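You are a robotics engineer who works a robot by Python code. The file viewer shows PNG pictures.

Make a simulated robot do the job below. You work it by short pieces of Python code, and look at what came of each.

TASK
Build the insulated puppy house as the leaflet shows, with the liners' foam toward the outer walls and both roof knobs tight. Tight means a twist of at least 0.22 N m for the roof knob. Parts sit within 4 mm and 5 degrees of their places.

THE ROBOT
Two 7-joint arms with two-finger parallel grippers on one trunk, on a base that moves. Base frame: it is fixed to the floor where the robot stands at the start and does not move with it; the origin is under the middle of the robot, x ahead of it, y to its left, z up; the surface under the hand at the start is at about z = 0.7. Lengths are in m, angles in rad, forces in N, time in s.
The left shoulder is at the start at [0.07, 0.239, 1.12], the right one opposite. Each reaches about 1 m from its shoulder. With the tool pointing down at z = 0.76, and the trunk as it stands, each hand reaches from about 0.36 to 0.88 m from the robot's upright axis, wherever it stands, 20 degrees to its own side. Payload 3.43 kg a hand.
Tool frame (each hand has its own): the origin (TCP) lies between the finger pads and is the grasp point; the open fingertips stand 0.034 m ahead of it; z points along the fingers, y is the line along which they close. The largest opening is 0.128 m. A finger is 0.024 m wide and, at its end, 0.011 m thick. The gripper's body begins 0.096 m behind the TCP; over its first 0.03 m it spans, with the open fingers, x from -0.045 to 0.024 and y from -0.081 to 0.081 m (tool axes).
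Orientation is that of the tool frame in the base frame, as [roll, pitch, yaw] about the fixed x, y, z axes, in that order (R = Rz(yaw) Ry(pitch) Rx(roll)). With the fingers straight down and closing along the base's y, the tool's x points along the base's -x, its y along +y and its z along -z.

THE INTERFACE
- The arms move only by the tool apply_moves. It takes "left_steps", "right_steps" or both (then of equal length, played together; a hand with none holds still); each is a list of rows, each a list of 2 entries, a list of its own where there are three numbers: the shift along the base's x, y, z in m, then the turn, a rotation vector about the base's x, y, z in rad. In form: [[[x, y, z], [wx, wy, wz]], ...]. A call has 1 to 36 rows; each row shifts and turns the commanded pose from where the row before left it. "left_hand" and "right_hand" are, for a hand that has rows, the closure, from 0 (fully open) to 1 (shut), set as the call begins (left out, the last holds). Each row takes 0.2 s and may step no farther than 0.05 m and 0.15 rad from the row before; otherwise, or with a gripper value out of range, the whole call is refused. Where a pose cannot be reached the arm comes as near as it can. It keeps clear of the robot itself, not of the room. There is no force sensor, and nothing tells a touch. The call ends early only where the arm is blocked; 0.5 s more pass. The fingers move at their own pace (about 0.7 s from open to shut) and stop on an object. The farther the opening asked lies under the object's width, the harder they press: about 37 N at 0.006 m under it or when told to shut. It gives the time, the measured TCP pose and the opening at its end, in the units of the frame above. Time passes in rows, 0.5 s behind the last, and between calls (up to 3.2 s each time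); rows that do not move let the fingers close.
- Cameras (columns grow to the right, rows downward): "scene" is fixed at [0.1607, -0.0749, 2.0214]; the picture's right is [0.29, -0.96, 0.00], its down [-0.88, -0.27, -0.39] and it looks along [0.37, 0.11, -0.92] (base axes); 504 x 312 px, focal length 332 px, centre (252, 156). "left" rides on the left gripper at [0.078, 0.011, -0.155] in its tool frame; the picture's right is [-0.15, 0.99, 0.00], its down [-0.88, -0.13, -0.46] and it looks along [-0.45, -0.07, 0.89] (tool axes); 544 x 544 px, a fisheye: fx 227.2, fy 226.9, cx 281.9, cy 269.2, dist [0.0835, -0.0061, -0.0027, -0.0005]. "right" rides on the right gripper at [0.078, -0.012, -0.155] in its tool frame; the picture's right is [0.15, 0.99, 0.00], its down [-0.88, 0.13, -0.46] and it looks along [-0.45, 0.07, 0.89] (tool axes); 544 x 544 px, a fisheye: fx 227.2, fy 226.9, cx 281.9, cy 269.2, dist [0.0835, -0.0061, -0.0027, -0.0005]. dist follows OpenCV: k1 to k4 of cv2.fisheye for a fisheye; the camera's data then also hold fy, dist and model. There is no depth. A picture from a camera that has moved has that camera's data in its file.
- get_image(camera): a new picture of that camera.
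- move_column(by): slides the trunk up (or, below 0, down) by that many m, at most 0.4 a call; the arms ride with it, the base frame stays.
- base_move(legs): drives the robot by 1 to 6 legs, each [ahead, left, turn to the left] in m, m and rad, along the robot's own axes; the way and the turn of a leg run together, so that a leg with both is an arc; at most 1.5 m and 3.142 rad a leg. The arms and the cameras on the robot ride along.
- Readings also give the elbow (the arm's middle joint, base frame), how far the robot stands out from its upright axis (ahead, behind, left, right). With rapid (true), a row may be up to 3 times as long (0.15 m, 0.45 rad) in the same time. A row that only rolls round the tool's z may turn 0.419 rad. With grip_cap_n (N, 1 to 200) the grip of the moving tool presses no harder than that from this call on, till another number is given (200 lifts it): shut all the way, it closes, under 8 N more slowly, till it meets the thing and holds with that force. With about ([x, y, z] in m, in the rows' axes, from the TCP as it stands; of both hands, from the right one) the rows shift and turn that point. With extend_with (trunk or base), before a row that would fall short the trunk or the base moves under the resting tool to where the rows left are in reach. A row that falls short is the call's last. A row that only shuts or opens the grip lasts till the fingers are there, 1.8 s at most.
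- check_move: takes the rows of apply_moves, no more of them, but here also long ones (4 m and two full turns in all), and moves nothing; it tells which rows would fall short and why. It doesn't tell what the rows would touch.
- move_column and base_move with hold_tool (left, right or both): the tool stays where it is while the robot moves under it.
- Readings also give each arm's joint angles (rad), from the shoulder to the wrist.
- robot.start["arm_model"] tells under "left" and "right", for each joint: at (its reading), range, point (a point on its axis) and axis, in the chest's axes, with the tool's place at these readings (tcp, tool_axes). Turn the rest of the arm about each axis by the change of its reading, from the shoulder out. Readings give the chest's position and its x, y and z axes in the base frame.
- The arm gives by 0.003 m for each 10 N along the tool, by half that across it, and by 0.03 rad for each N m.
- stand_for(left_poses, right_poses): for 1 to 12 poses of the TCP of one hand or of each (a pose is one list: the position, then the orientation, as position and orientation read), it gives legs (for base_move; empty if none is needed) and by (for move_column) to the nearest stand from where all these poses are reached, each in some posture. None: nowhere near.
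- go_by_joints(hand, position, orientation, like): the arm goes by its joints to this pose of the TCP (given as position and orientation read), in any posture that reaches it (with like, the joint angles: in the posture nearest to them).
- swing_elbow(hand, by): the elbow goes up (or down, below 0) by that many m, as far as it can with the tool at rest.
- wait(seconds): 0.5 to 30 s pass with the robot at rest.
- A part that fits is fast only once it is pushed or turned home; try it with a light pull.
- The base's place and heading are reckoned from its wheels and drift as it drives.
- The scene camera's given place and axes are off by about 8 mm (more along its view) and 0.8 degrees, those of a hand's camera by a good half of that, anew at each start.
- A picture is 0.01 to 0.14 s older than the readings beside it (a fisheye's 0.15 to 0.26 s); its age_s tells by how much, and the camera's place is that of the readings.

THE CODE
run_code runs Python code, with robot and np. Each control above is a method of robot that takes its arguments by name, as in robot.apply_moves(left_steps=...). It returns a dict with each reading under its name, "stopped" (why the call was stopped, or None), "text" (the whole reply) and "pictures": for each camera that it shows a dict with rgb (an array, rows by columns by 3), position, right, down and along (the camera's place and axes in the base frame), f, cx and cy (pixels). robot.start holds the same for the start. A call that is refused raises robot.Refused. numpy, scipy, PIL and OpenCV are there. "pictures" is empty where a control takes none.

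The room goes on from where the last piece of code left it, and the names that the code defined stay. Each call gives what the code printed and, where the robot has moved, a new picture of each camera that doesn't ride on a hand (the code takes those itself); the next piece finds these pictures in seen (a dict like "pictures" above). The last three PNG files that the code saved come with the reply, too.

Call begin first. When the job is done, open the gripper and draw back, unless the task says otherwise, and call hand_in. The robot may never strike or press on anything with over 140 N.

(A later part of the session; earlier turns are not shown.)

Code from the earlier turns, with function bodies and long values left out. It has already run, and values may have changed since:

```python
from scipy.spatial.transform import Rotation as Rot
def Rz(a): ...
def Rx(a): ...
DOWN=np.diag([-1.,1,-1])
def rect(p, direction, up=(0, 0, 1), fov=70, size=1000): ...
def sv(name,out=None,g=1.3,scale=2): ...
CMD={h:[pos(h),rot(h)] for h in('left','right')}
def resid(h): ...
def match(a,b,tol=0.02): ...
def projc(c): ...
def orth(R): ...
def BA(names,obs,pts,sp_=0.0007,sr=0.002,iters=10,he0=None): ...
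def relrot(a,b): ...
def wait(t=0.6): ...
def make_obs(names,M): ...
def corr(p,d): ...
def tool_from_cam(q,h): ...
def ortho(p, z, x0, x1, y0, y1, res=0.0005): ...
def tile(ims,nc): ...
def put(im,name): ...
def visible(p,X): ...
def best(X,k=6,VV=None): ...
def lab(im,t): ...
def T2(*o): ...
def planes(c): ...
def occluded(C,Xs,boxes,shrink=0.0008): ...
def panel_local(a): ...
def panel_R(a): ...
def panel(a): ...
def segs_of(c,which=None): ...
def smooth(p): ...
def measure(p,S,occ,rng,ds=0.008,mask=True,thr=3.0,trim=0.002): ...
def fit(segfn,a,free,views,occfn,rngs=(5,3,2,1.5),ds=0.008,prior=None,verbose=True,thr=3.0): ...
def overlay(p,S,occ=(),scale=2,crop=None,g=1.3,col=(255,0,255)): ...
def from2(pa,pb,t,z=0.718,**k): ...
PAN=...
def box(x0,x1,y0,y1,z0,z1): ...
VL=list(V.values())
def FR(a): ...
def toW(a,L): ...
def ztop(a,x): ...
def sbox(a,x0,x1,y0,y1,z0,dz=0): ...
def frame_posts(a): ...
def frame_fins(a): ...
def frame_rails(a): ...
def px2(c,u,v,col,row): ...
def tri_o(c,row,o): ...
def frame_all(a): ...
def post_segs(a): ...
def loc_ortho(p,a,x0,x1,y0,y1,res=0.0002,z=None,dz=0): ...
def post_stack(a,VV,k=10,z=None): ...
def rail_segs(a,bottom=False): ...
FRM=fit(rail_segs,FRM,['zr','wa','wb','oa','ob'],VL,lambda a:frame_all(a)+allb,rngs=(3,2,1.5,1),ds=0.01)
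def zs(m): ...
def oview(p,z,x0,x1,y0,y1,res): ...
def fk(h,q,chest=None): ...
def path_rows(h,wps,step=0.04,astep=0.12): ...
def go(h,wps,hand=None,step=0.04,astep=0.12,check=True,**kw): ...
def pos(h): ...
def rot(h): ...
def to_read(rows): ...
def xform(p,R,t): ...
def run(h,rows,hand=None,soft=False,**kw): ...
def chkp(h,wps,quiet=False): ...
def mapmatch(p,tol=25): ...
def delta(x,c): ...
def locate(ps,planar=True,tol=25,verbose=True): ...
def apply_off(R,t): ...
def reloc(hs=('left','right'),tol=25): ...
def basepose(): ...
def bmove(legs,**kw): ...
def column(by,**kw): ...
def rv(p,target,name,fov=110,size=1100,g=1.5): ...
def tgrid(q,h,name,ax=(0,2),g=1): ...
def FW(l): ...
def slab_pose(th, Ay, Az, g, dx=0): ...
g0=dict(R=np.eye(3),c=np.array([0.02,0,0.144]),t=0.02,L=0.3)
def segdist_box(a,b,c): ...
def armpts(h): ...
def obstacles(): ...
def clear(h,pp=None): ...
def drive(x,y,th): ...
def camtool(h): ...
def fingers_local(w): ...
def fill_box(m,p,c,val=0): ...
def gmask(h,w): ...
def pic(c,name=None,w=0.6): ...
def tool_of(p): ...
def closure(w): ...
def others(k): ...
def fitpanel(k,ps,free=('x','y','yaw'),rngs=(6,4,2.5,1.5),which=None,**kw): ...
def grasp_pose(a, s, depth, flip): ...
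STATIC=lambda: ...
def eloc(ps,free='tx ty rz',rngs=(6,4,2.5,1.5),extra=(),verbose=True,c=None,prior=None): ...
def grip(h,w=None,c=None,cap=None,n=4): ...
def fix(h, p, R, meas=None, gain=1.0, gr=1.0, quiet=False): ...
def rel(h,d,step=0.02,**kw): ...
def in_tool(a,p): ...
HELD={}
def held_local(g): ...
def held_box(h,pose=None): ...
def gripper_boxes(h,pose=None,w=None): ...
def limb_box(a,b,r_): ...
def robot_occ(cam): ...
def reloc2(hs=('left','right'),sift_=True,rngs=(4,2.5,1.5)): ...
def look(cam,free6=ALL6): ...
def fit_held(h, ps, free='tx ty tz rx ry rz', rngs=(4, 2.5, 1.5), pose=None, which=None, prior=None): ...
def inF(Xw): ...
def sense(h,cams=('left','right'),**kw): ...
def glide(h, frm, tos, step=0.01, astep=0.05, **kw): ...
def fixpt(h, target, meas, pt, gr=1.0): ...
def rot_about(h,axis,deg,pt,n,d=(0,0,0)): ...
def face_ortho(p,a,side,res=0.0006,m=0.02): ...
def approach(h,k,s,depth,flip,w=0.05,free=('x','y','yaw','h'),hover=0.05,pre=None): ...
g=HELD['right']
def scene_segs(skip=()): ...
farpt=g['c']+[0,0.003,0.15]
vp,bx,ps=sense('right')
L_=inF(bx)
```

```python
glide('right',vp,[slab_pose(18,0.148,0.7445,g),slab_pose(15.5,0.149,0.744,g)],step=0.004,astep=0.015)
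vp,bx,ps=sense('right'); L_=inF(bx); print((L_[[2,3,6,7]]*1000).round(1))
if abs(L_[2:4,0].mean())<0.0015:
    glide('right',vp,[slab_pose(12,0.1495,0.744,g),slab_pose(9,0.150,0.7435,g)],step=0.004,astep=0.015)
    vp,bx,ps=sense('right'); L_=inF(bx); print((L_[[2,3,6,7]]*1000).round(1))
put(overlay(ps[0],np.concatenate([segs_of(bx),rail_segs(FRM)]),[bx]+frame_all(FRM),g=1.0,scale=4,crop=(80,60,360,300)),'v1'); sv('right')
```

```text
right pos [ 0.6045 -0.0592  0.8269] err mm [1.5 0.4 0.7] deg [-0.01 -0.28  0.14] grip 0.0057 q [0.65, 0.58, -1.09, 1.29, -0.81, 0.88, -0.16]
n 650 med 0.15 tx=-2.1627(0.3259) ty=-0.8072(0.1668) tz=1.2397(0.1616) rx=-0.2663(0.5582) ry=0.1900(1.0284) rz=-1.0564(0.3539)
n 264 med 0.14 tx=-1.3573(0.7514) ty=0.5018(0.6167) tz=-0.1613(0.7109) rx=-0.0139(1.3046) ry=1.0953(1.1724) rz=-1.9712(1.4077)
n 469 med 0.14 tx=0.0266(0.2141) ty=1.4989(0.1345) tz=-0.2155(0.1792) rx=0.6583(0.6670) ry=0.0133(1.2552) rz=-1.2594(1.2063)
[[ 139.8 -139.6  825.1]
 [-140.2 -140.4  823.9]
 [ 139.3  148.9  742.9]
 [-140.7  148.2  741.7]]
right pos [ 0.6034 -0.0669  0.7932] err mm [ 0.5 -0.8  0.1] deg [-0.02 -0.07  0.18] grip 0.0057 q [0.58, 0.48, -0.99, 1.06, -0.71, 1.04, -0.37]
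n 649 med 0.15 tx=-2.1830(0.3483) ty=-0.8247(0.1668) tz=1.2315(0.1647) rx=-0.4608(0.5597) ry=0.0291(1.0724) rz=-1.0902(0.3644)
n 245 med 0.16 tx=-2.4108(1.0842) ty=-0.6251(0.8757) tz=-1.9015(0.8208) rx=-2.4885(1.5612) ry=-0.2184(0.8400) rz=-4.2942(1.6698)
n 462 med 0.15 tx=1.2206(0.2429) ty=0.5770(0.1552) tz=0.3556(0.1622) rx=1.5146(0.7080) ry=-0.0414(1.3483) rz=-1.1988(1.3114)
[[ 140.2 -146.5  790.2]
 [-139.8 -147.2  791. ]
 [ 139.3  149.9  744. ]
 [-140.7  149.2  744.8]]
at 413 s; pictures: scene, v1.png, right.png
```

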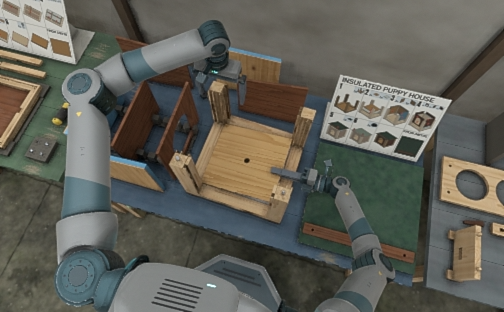

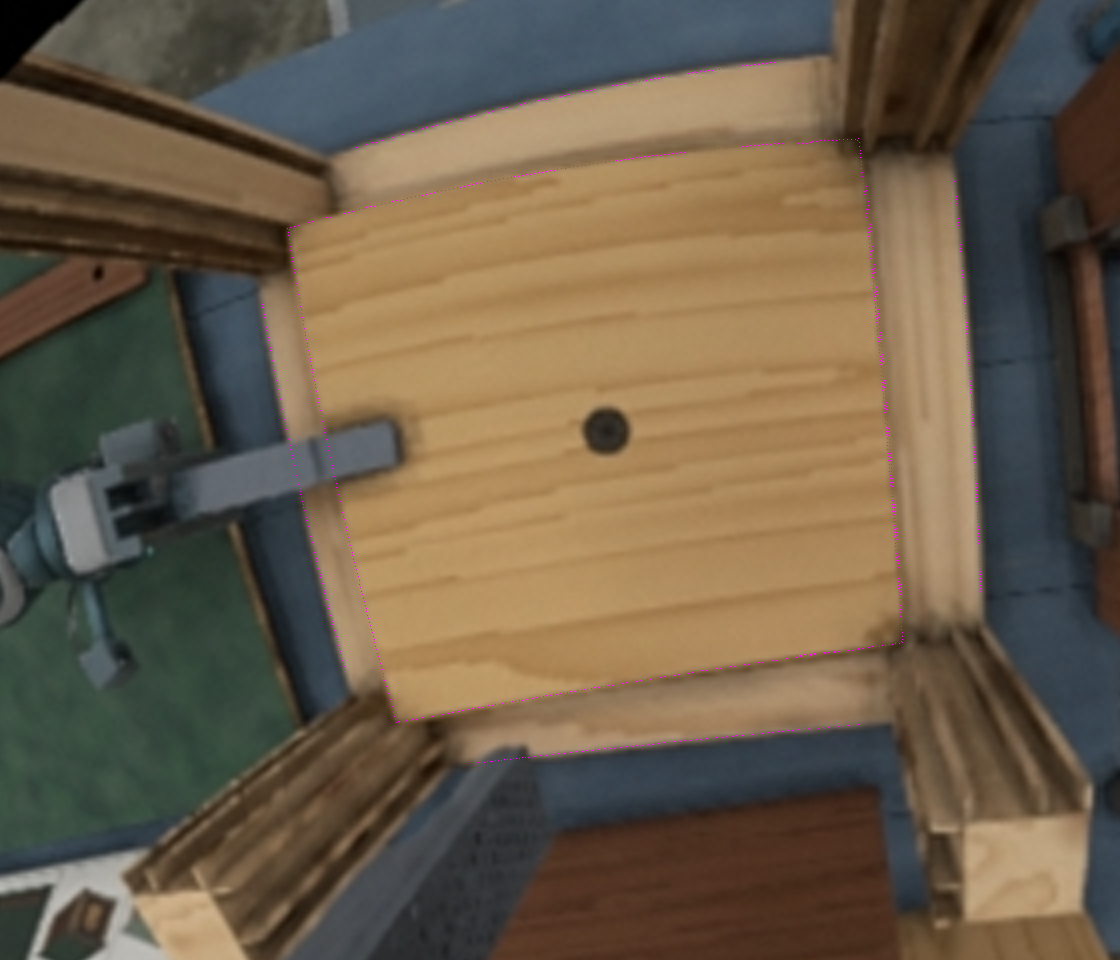

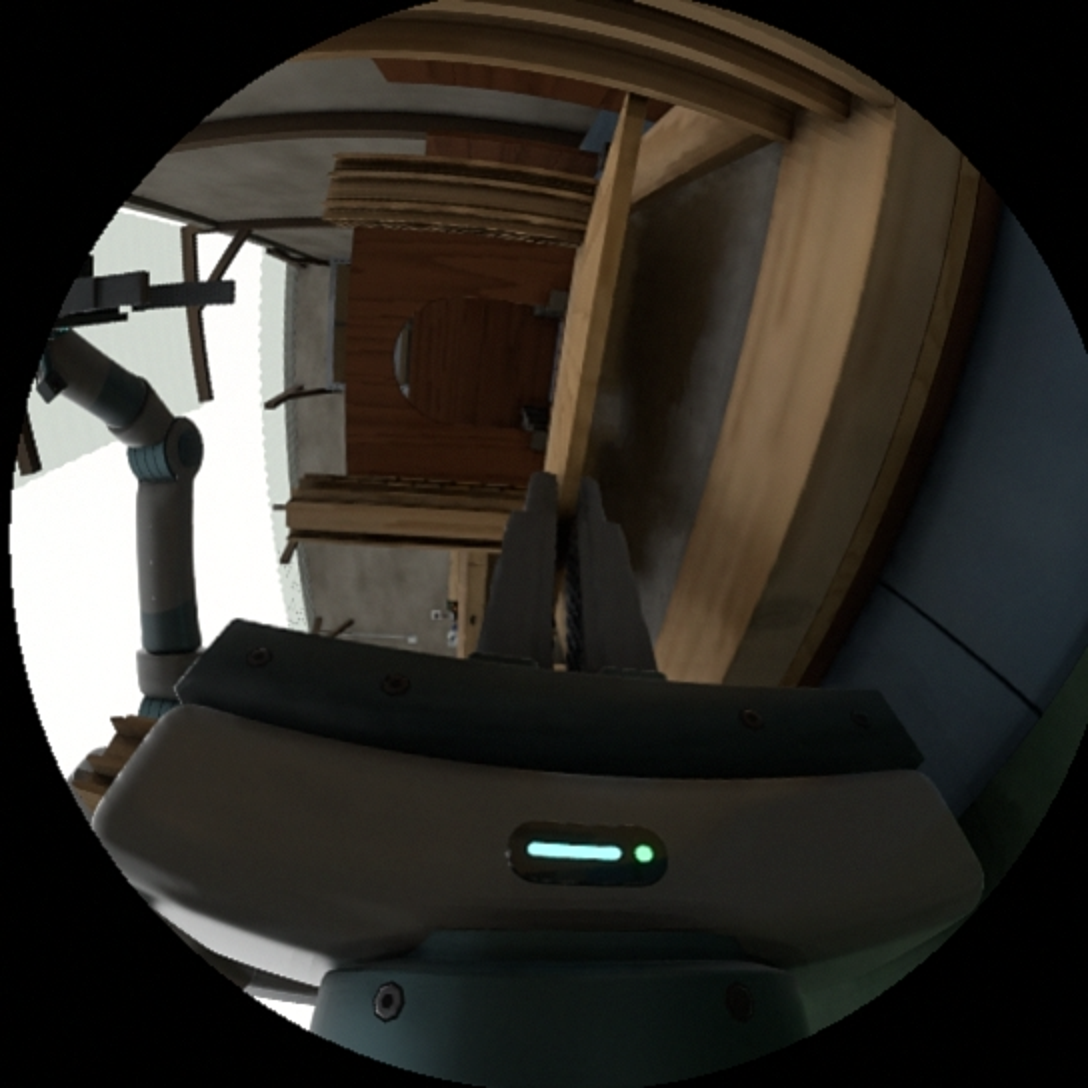

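```python
grip('right',w=0.014,n=2); grip('right',w=0.026,n=2)
rel('right',rot('right')@[0,-0.010,0],step=0.004)
grip('right',w=0.036,n=2); grip('right',w=0.046,n=2)
cl=np.array([0,0.023,-0.0065])
Bc=CMD['right'][0]+CMD['right'][1]@cl
print('contact',inF(pos('right')+rot('right')@cl))
go('right',rot_about('right',FR(FRM)[:,0],-29,Bc,12),step=0.01,astep=0.06)
print('contact',inF(pos('right')+rot('right')@cl),'tip low',inF(pos('right')+rot('right')@[0,0.0345,0.034]))
HELD.pop('right')
zt_=CMD['right'][1][:,2]
go('right',[(CMD['right'][0]-0.03*zt_+[0,0,-0.013],None)],step=0.003)
print('tip low',inF(pos('right')+rot('right')@[0,0.0345,0.034]))
p=pic('right'); sv('right','v2')
go('right',[(CMD['right'][0]-0.022*zt_,None)],step=0.003)
p=pic('right'); sv('right'); pl=look('left'); put(overlay(pl,rail_segs(FRM),frame_all(FRM),g=1.0,scale=4,crop=(80,60,360,300)),'v1')
```

```text
grip 0.0139
grip 0.026
right pos [ 0.606  -0.0639  0.8013] err mm [ 2.9  0.6 -1.7] deg [-0.19  0.11  0.13] grip 0.0261 q [0.59, 0.5, -1.0, 1.1, -0.71, 1.02, -0.34]
grip 0.0364
grip 0.0466
contact [-0.0161 -0.147   0.7807]
right pos [ 0.6032 -0.0548  0.7952] err mm [-0.3  0.4 -0.2] deg [ 0.39 -0.03  0.21] grip 0.0466 q [0.89, 0.62, -1.44, 1.43, -1.17, 0.66, 0.31]
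contact [-0.0178 -0.147   0.7809] tip low [-0.0179 -0.1219  0.7471]
right pos [ 0.604  -0.078   0.8002] err mm [ 1.5  0.9 -0.7] deg [ 0.27 -0.02 -0.02] grip 0.0467 q [0.88, 0.66, -1.42, 1.44, -1.15, 0.68, 0.28]
tip low [-0.0161 -0.1452  0.7521]
right pos [ 0.6028 -0.0955  0.8147] err mm [1.1 0.7 0.3] deg [0.28 0.03 0.09] grip 0.0461 q [0.89, 0.7, -1.41, 1.48, -1.14, 0.7, 0.28]
n 646 med 0.15 tx=-0.1917(0.3248) ty=-1.2970(0.1565) tz=0.8851(0.1617) rx=-4.0173(0.5497) ry=-0.0406(1.0197) rz=-1.5329(0.3409)
at 427 s; pictures: scene, v2.png, right.png, v1.png
```

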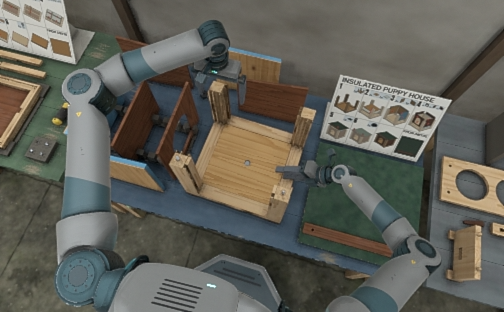

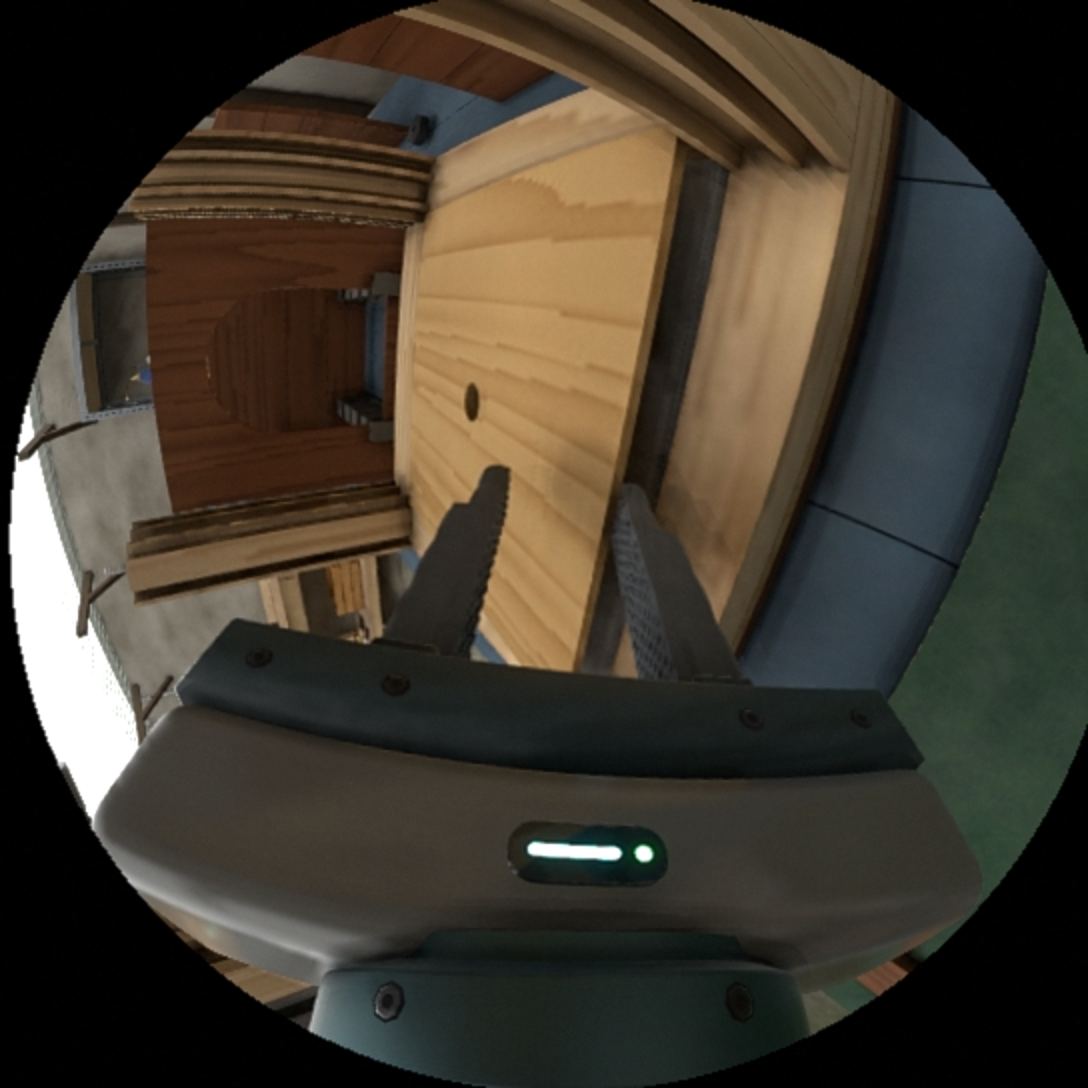

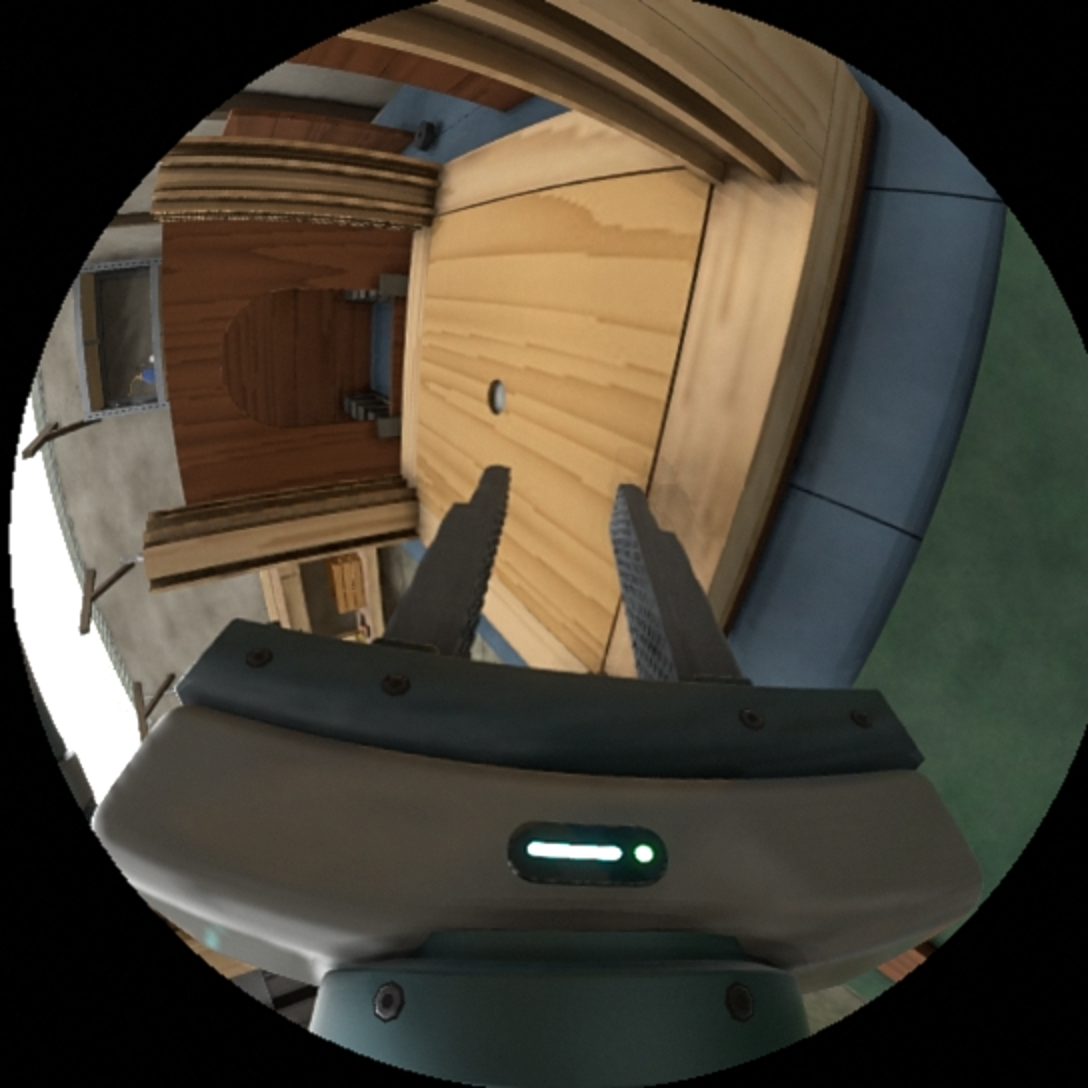

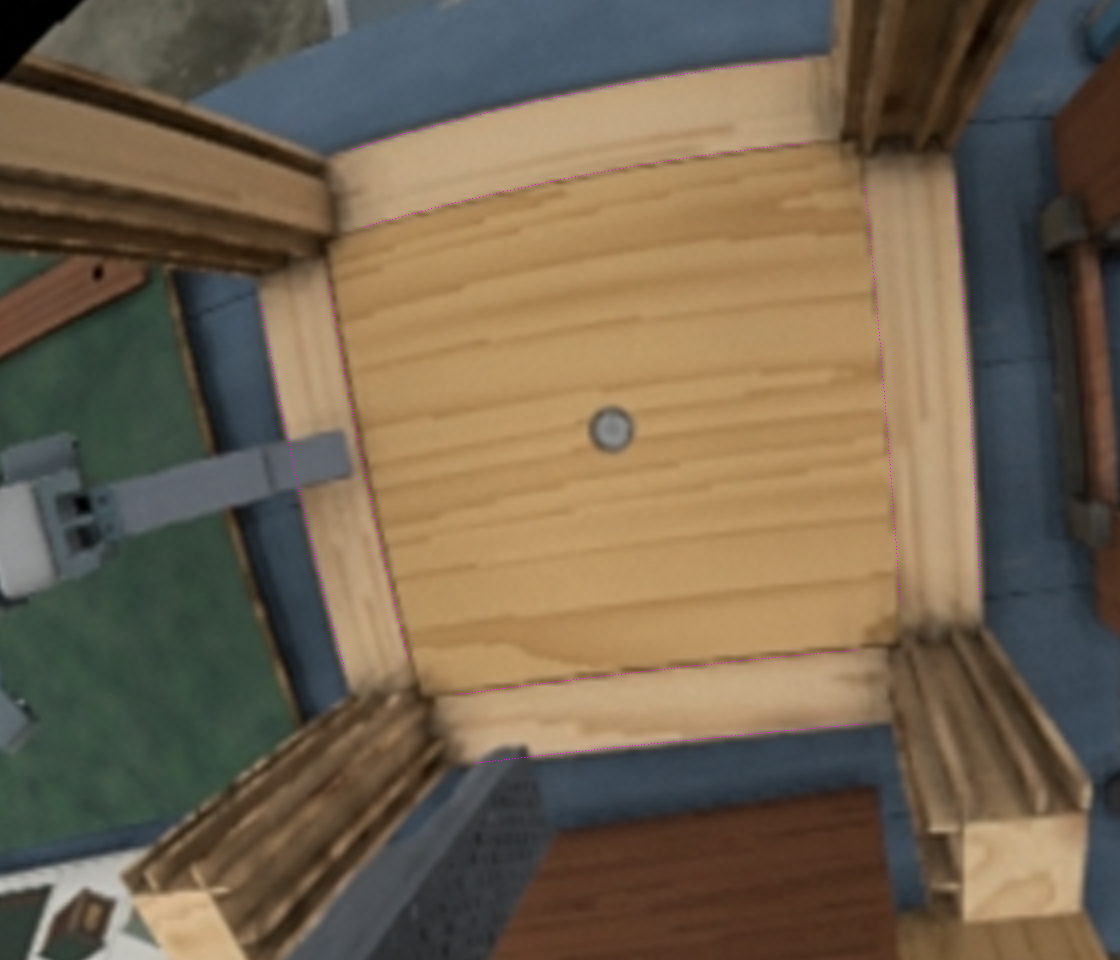

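```python
go('left',[([0.6,0.3,1.17],DOWN),([0.45,0.45,1.19],DOWN)])
go('right',[(CMD['right'][0]+[0,0,0.03],None),(FW([-0.02,0.02,0.80]),None)]); clear('right')
p=pic('right'); rv(p,FW([0,0.15,0.748]),'v2',fov=80,g=1.3)
go('right',[slab_pose(65,0.1,0.76,g0),slab_pose(90,-0.03,0.89,g0),([0.62,-0.3,1.19],Rz(-180)@DOWN)])
column(0.13)
PAN['linN'].update(z=0.7035,h=0.254,dh=-0.0392,lean=0,tip=0,t=0.02,w=0.28)
PAN['linB'].update(z=0.7035,h=0.254,dh=0.0392,lean=0,tip=0,t=0.02,w=0.28)
PAN['wallB'].update(z=0.7035,h=0.253,dh=-0.0392,lean=0,tip=0,t=0.01,w=0.28)
PAN['wallF'].update(z=0.7035,h=0.253,dh=0.0392,lean=0,tip=0,t=0.01,w=0.28)
for k in('linL','side1','door'): PAN[k].update(dh=0,lean=0,tip=0,w=0.3)
PAN['wallF']=fitpanel('wallF',VL,rngs=(2,1.5))
a,c_,R_=approach('left','linN',-0.004,0.04,True,w=0.06,free=('x','y','yaw'),pre=[([0.45,0.5,1.2],Rz(45)@DOWN)])
```

```text
left pos [0.4497 0.4507 1.1911] err mm [-0.3  0.7  1.1] deg [-0.21  0.23  0.28] grip 0.128 q [1.75, 1.38, -1.38, 2.13, 1.8, -1.86, 0.8]
right pos [0.609  0.0929 0.7995] err mm [ 1.4 -0.1 -0.5] deg [0.28 0.03 0.09] grip 0.0461 q [0.97, 0.35, -1.57, 1.34, -1.32, 0.53, 0.58]
right elbow [ 0.423 -0.356  1.063] wrist [ 0.601 -0.094  0.943] ['upper 0.156 post0', 'fore 0.024 post0']
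right pos [ 0.6211 -0.2984  1.1905] err mm [1.1 1.6 0.5] deg [ 0.09  0.11 -0.09] grip 0.0461 q [1.95, 0.83, -1.79, 1.71, -1.31, 1.6, 0.85]
chest [0.0187, 0.0009, 1.4287] [-0.91, 0.03]
n 3534 med 0.22 x=0.9233(0.0001) y=0.5686(0.0001) yaw=93.5902(0.0390)
left pos [0.4323 0.5086 1.0404] err mm [ 0.5  0.1 -1.7] deg [ 0.17  0.38 -0.03] grip 0.0598 q [1.22, 1.47, -1.66, 2.05, 1.32, -1.21, 2.21]
left elbow [0.164 0.667 1.405] wrist [0.433 0.507 1.276] ['upper 0.408 post1', 'fore 0.251 post1']
n 625 med 0.19 tx=-1.7188(0.0727) ty=-1.3698(0.1286) rz=-2.0677(0.4094)
n 140 med 0.16 x=0.4316(0.0001) y=0.5122(0.0003) yaw=90.0830(0.0561)
in tool [-5.7  2.7 84. ]
left pos [0.4312 0.5105 1.0038] err mm [ 1.3 -1.4 -0.8] deg [ 0.19 -0.14 -0.07] grip 0.0598 q [1.15, 1.45, -1.67, 2.02, 1.27, -1.12, 2.22]
n 254 med 0.24 x=0.4329(0.0001) y=0.5144(0.0003) yaw=90.0230(0.0393)
in tool [-5.  -0.4 46.4] [[-1.0, 0.0011, 0.0005], [0.0011, 0.9999, -0.0109], [-0.0005, -0.0109, -0.9999]]
left pos [0.4317 0.5122 0.9533] err mm [ 0.8 -0.7  0.5] deg [ 0.33  0.17 -0.14] grip 0.0598 q [1.06, 1.38, -1.7, 1.93, 1.23, -1.04, 2.23]
n 116 med 0.19 x=0.4318(0.0001) y=0.5129(0.0002) yaw=90.0355(0.0493)
in tool [-2.9  0.5 -2.7] [[-1.0, 0.0001, -0.0036], [0.0001, 1.0, 0.0049], [0.0036, 0.0049, -1.0]]
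at 449 s; pictures: scene, v2.png, v1.png
```

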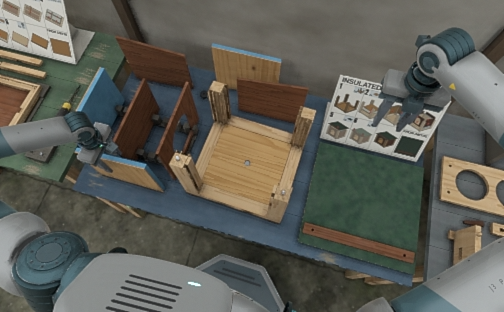

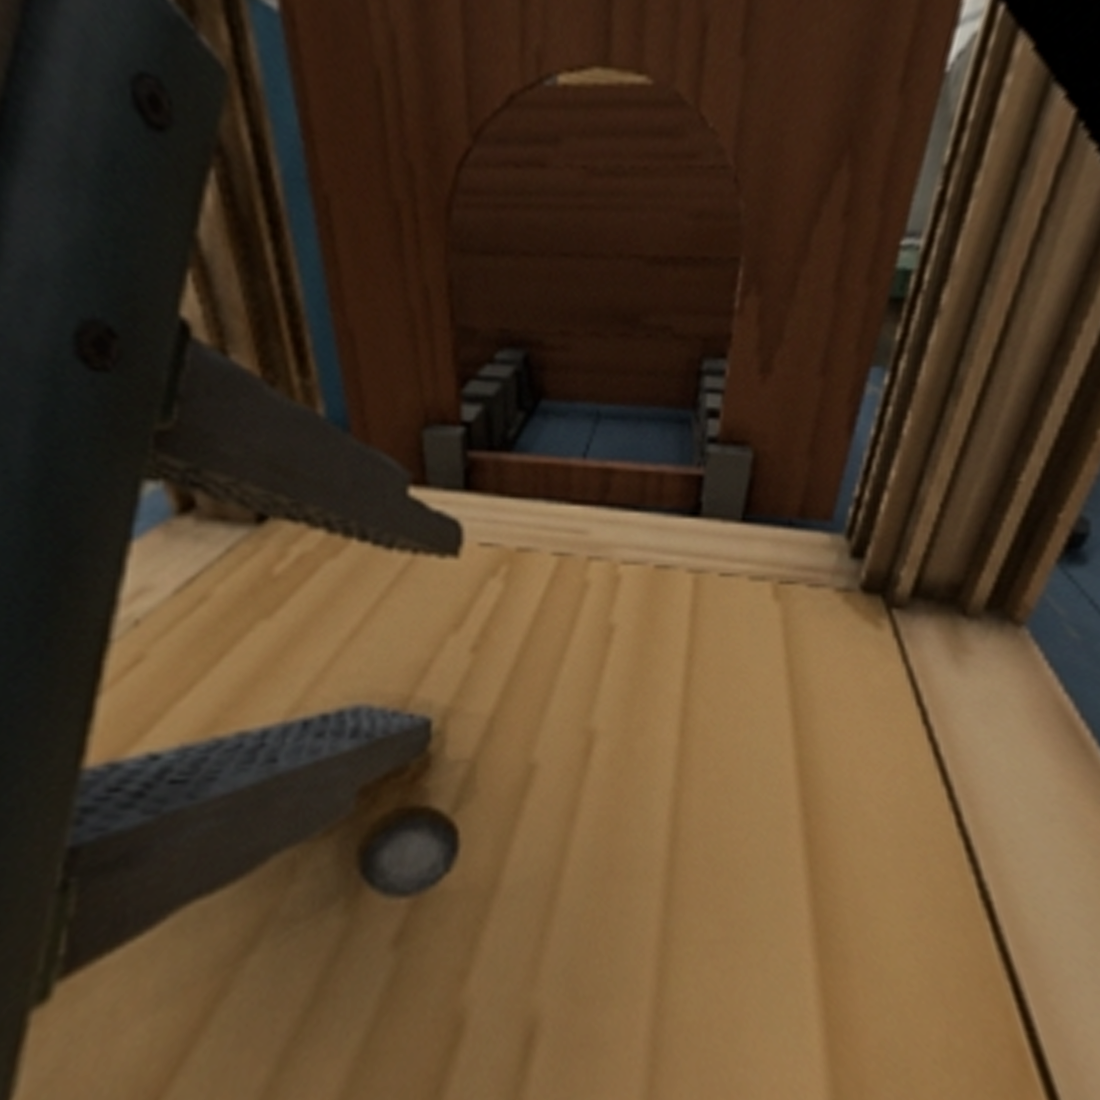

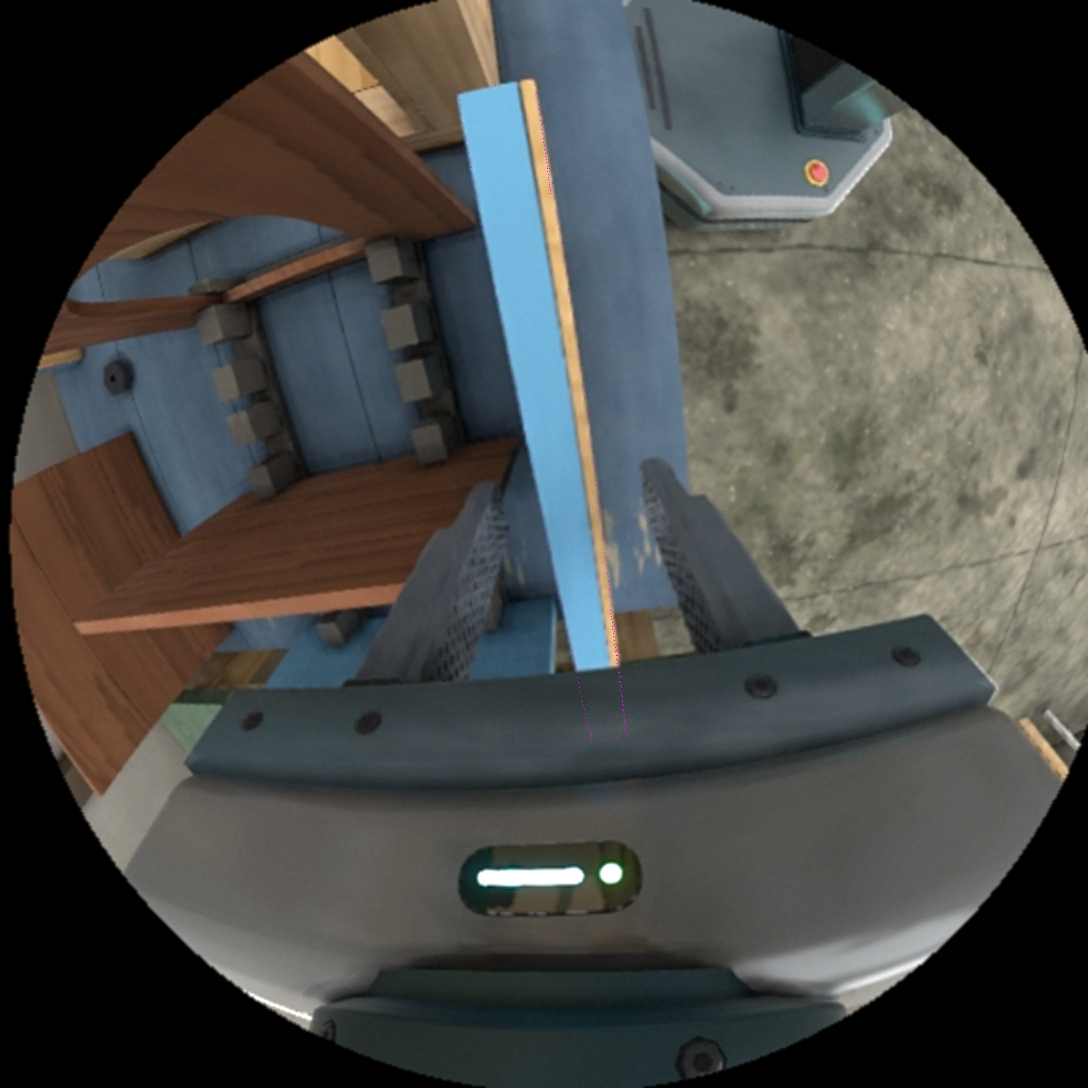

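```python
def take(h,k,a,c_,R_,flip,cap=200,lift=0.02):
    rel(h,rot(h)@[0,c_[1],0],quiet=True)
    grip(h,w=a['t']+0.008,cap=cap,n=3); grip(h,c=1,n=4)
    # in-hand model: pads align the faces; keep the turn about the closing axis
    F_=np.diag([-1.,1,-1]) if flip else np.diag([1.,-1,-1]); Rg=R_@F_; ry=Rot.from_matrix(Rg).as_rotvec()[1]; Rg=Rot.from_rotvec([0,ry,0]).as_matrix()
    HELD[h]=dict(R=Rg,c=np.array([c_[0],0,c_[2]])+Rg@[0,0,a['h']/2],t=a['t'],L=a['h'],w=a['w'],dh=a['dh']*(-1 if flip else 1),name=k)
    DONE_SRC[k]=PAN.pop(k)
    rel(h,[0,0,lift],step=0.005); p=pic(h); bx=held_box(h,tool_of(p)); put(overlay(p,segs_of(bx),[bx]),'v1'); print(HELD[h])
DONE_SRC={}
take('left','linN',a,c_,R_,True)
g=HELD['left']
def wall_pose(g,cx,cy,zb,yaw):
    # yaw: direction of the tool's x in the frame's axes
    Rs=FR(FRM)@Rz(yaw)@np.diag([1.,-1,-1]); cw=FW([cx,cy,zb+g['L']/2]); Rt=Rs@g['R'].T
    return cw-Rt@g['c'],Rt
LY=0.1532+0.01425; WY=0.1532+0.03575; LX=0.1432+0.01425; WX=0.1432+0.03575
tp=wall_pose(g,0,-LY,1.10,180); print(tp)
chkp('left',[([0.432,0.512,1.36],None),([0.58,0.25,1.36],Rz(45)@DOWN),tp,wall_pose(g,0,-LY,0.748,180)])
```

```text
grip 0.0277
grip 0.0193
left pos [0.4314 0.5126 0.9744] err mm [ 1.  -0.3  1.6] deg [ 0.16  0.22 -0.14] grip 0.0193 q [1.09, 1.41, -1.67, 1.96, 1.25, -1.08, 2.22]
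{'R': array([[ 1.    ,  0.    ,  0.0036],
       [ 0.    ,  1.    ,  0.    ],
       [-0.0036,  0.    ,  1.    ]]), 'c': array([-0.0024,  0.    ,  0.1243]), 't': 0.02, 'L': 0.254, 'w': 0.28, 'dh': 0.0392, 'name': 'linN'}
(array([ 0.6163, -0.095 ,  1.3513]), array([[-0.999 ,  0.045 ,  0.0036],
       [ 0.045 ,  0.999 , -0.0002],
       [-0.0036,  0.    , -1.    ]]))
every row is in reach
at 453 s; pictures: scene, v1.png
```

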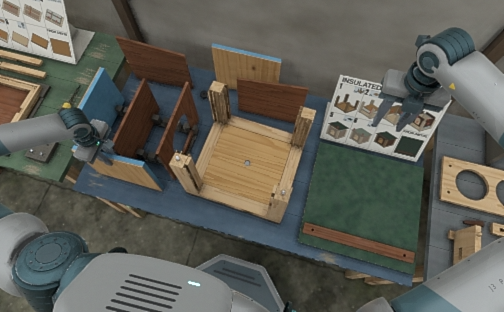

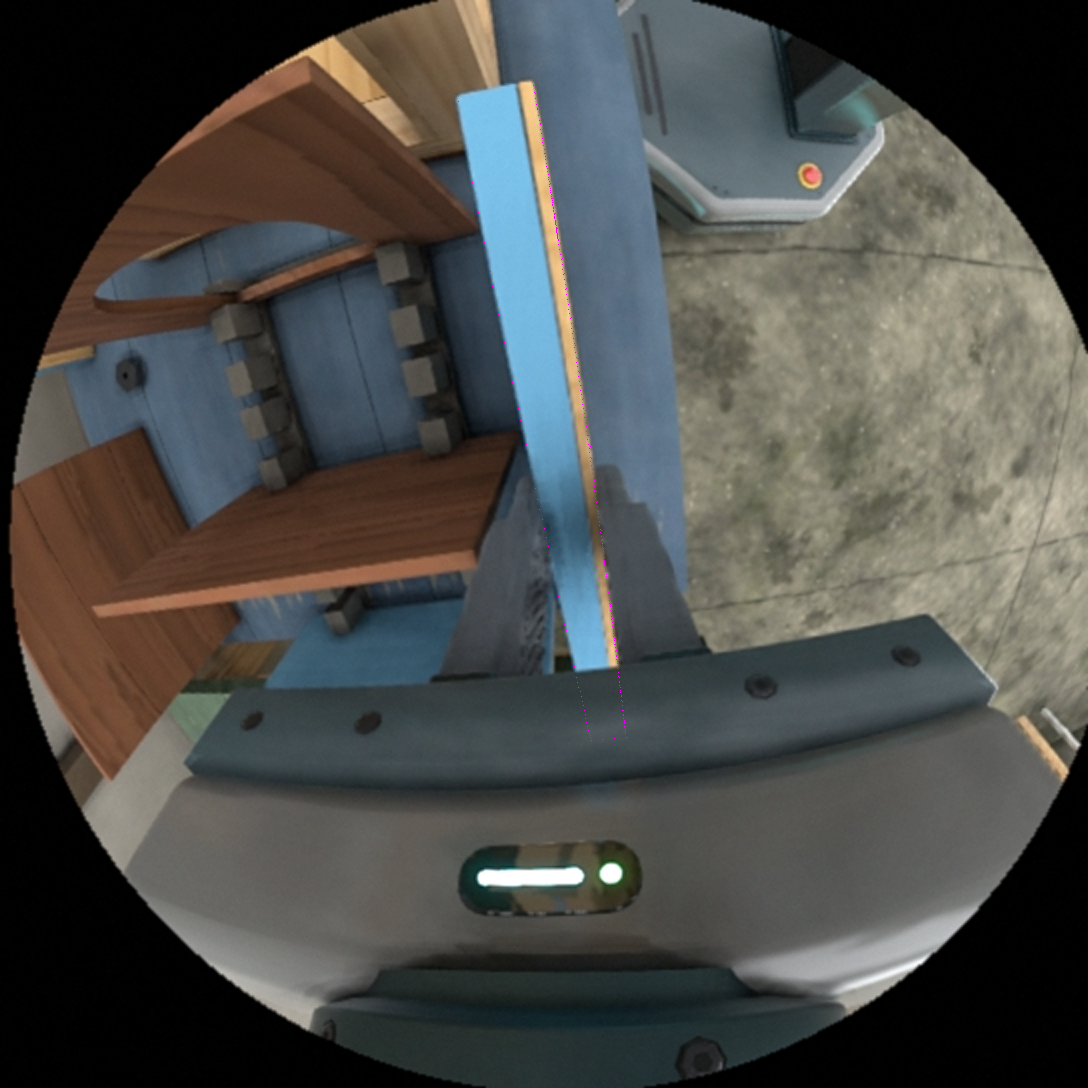

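```python
go('right',[([0.58,-0.36,1.22],Rx(25)@Rz(-180)@DOWN),([0.54,-0.32,1.13],Rx(50)@Rz(-180)@DOWN)],hand=0); clear('right')
go('left',[([0.432,0.512,1.36],None),([0.58,0.25,1.36],Rz(45)@DOWN),tp],step=0.025,astep=0.07)
go('left',[wall_pose(g,0,-LY,1.045,180)],step=0.01); clear('left')
def report(bx):
    L_=inF(bx)*1000; b=L_[4:]; t=L_[:4]
    e1=b[[0,3]].mean(0); e2=b[[1,2]].mean(0)
    print('bottom ends',e1.round(1),e2.round(1),'mid',((e1+e2)/2).round(1),'top mid',t.mean(0).round(1)); return e1/1000,e2/1000
def fins_top(): return np.concatenate([segs_of(c,[4,5,6,7]) for c in frame_fins(FRM)])
def views(ps,bx,tgt,fov=70):
    for i,p in enumerate(ps):
        q=rect(p,tgt-p['position'],up=(0,0,1) if abs((tgt-p['position'])[2])<0.85*np.linalg.norm(tgt-p['position']) else (1,0,0),fov=fov,size=550)
        put(overlay(q,np.concatenate([segs_of(bx),fins_top()]),[bx]+frame_all(FRM)+STATIC(),g=1.2),'v%d'%(i+1))
vp,bx,ps=sense('left'); report(bx); views(ps,bx,FW([0,-LY,1.03]))
```

```text
right pos [ 0.5394 -0.3196  1.1301] err mm [-0.6  0.4  0.1] deg [ 0.11 -0.11 -0.03] grip 0.1278 q [1.4, 1.25, -1.75, 1.75, -0.75, 0.96, 0.07]
right elbow [ 0.247 -0.632  1.391] wrist [ 0.539 -0.501  1.281] ['upper 0.416 post0', 'fore 0.387 post0']
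left pos [ 0.6166 -0.0978  1.3513] err mm [ 0.3 -2.8 -0. ] deg [ 0.2  -0.21 -0.  ] grip 0.0193 q [1.78, 0.03, -1.44, 1.34, 1.74, -1.75, 1.31]
left pos [ 0.6173 -0.0954  1.2977] err mm [ 1.  -0.4  1.4] deg [ 0.2  -0.21 -0.  ] grip 0.0193 q [1.72, 0.04, -1.49, 1.4, 1.7, -1.68, 1.33]
left elbow [0.518 0.225 1.493] wrist [ 0.615 -0.096  1.534] ['upper 0.340 post1', 'fore 0.384 post1']
n 628 med 0.13 tx=1.7970(0.6590) ty=0.6292(0.4781) tz=2.2620(0.5232) rx=-0.0821(0.8910) ry=0.0871(1.1850) rz=0.7448(0.6008)
n 467 med 0.17 tx=4.8953(0.5933) ty=-1.6197(0.3582) tz=0.6369(0.5975) rx=-2.3659(1.2706) ry=5.0160(1.1960) rz=6.3346(0.9526)
n 373 med 0.19 tx=4.7482(0.1975) ty=-1.8314(0.0988) tz=3.3703(0.1573) rx=-4.9381(0.8252) ry=-2.8517(1.2268) rz=4.6271(0.9071)
bottom ends [ 138.1 -168.1 1043.8] [-141.9 -166.8 1042. ] mid [  -1.9 -167.5 1042.9] top mid [  -3.5 -169.6 1296.9]
at 469 s; pictures: scene, v1.png, v2.png
```

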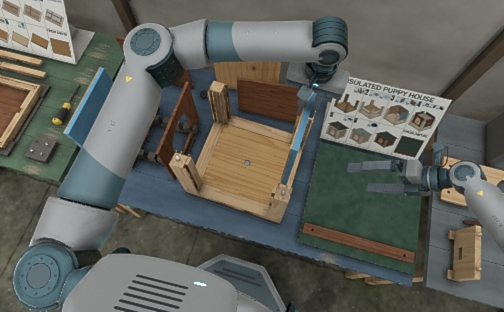

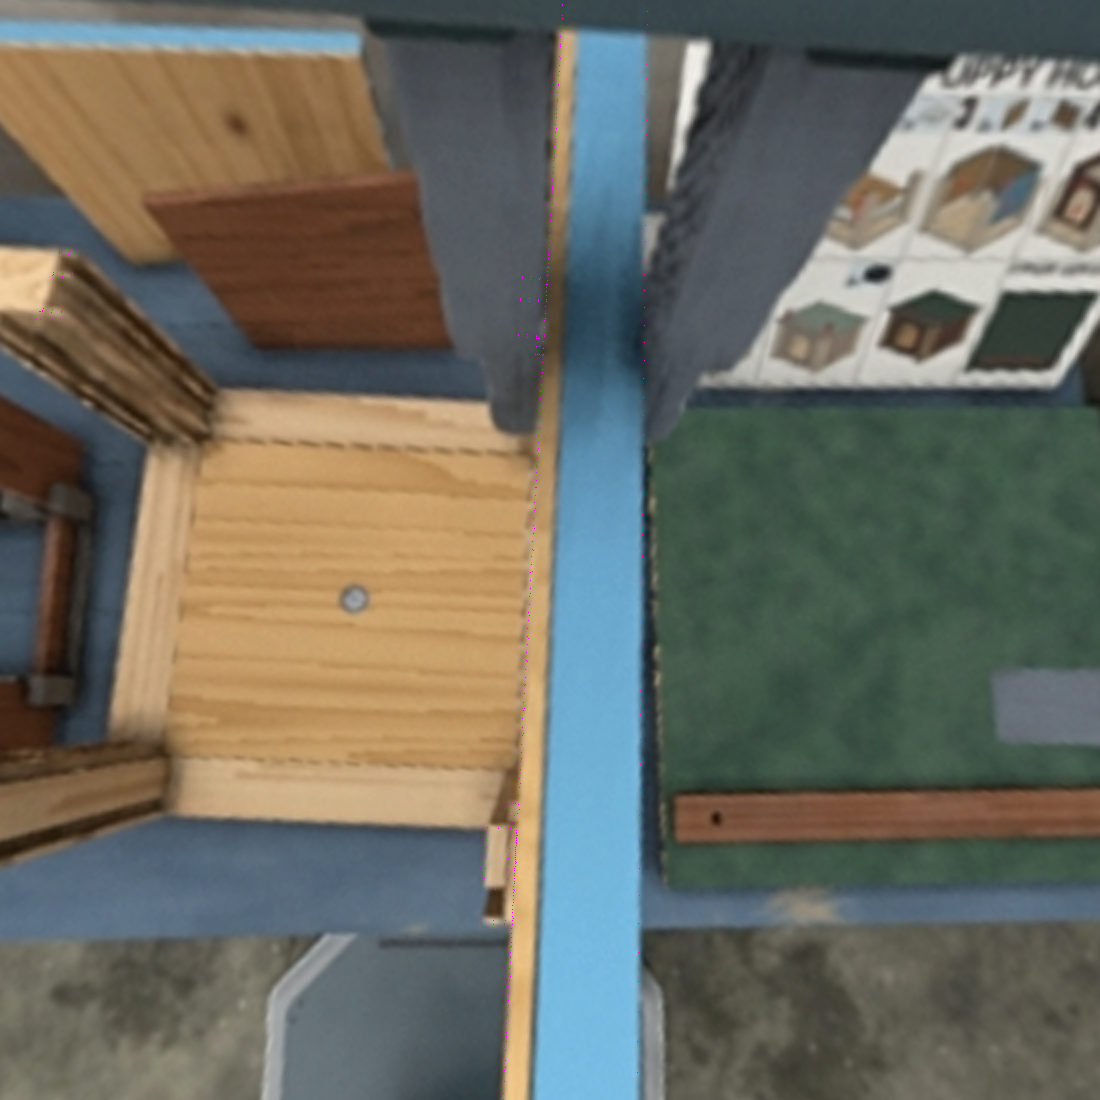

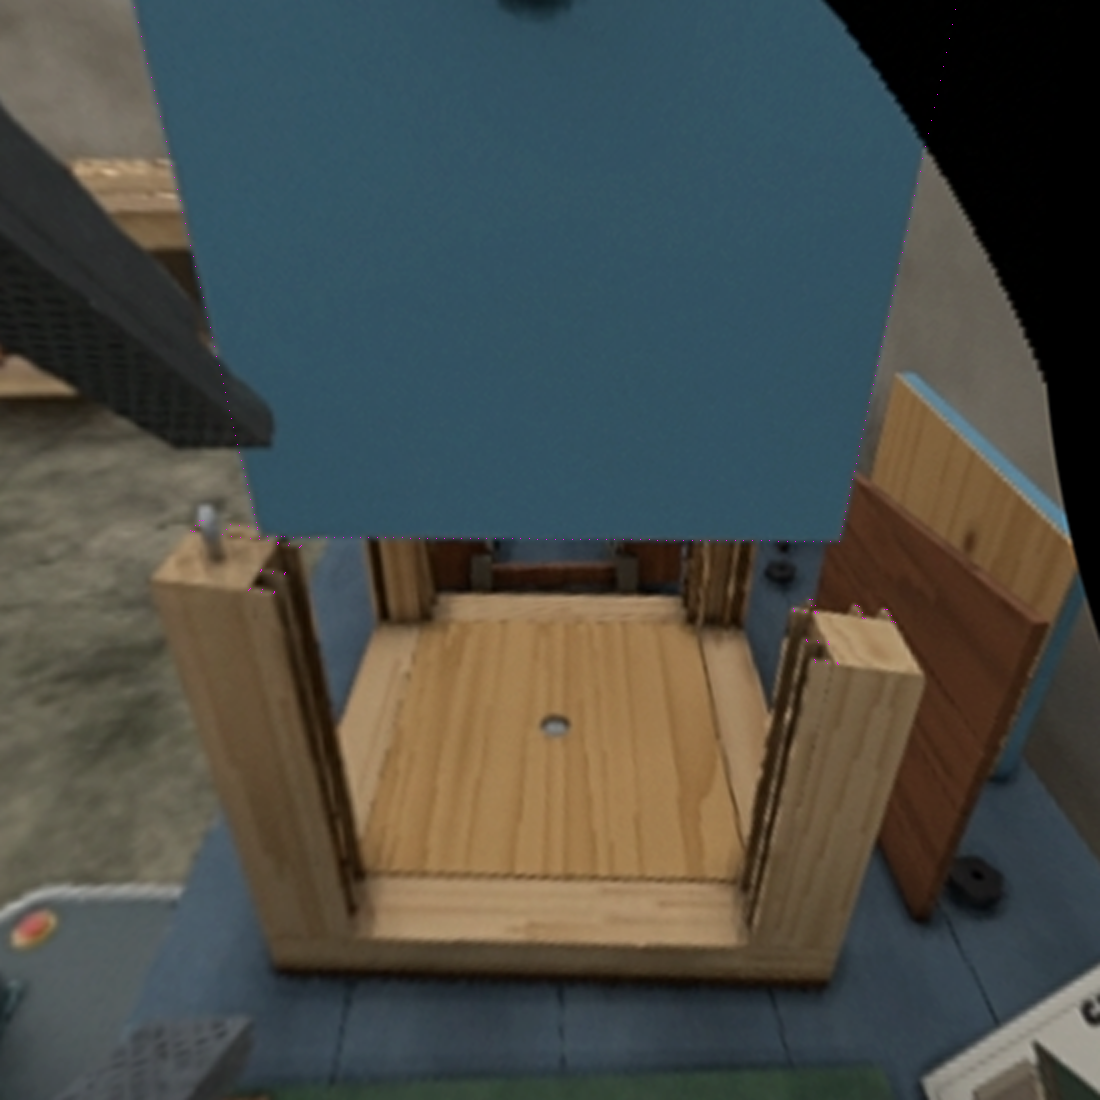

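```python
import io,contextlib
def quiet(f,*a,**k):
    with contextlib.redirect_stdout(io.StringIO()): return f(*a,**k)
def descend(h,dz,chunk=0.008,step=0.004,tol=0.003,d=None):
    # guarded: stops when the hand lags behind its command
    d=np.array([0,0,-1.]) if d is None else np.array(d,float)
    e0=resid(h)[0]@d; w0=resid(h)[1]; n=int(np.ceil(dz/chunk-1e-9))
    for i in range(n):
        rel(h,d*dz/n,step=step,quiet=True); e,w=resid(h); lag=e0-e@d
        if lag>tol or np.abs(w-w0).max()>0.9:
            print('resistance at step',i,'lag',round(lag*1000,1),'turn',(w-w0).round(2)); return False
    print('down',dz,'lag',round(lag*1000,1),'turn',(w-w0).round(2)); return True
def botpt(g): return g['c']+g['R']@[0,0,g['L']/2]
def align(h,target,tol=0.0007,n=4,gr=0.7,**kw):
    g=HELD[h]; want=held_box(h,target)
    for it in range(n):
        vp,bx,ps=quiet(sense,h,**kw); report(bx)
        err=(bx-want)[4:]; 
        if np.abs(err[:,:2]).max()<tol*1.6 and np.abs(err[:,:2].mean(0)).max()<tol: break
        if it<n-1: fixpt(h,target,vp,botpt(g),gr)
    return vp,bx,ps
glide('left',vp,[wall_pose(g,0,-LY,1.031,180)],step=0.005)
vp,bx,ps=align('left',wall_pose(g,0,-LY,1.031,180))
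ok=descend('left',0.018,chunk=0.006)
vp,bx,ps=quiet(sense,'left'); report(bx); views(ps[1:],bx,FW([0,-LY,1.01]))
```

```text
left pos [ 0.6204 -0.0945  1.2858] err mm [ 0.5 -1.4  1.3] deg [ 0.05 -0.1  -0.21] grip 0.0193 q [1.7, 0.05, -1.49, 1.4, 1.69, -1.66, 1.32]
bottom ends [ 140.  -170.2 1031.3] [-139.9 -168.4 1031. ] mid [   0.  -169.3 1031.2] top mid [  -0.2 -168.  1285.2]
fixpt [ 0.2  0.9 -0.2] [3.6 0.5 4.6]
bottom ends [ 140.4 -166.9 1030.3] [-139.6 -167.6 1030.4] mid [   0.4 -167.3 1030.4] top mid [   0.4 -166.2 1284.4]
down 0.018 lag -0.1 turn [ 0.23  0.11 -0.  ]
bottom ends [ 140.7 -166.2 1013.1] [-139.3 -166.9 1012.8] mid [   0.7 -166.6 1013. ] top mid [   0.3 -166.6 1267. ]
at 477 s; pictures: scene, v1.png
```

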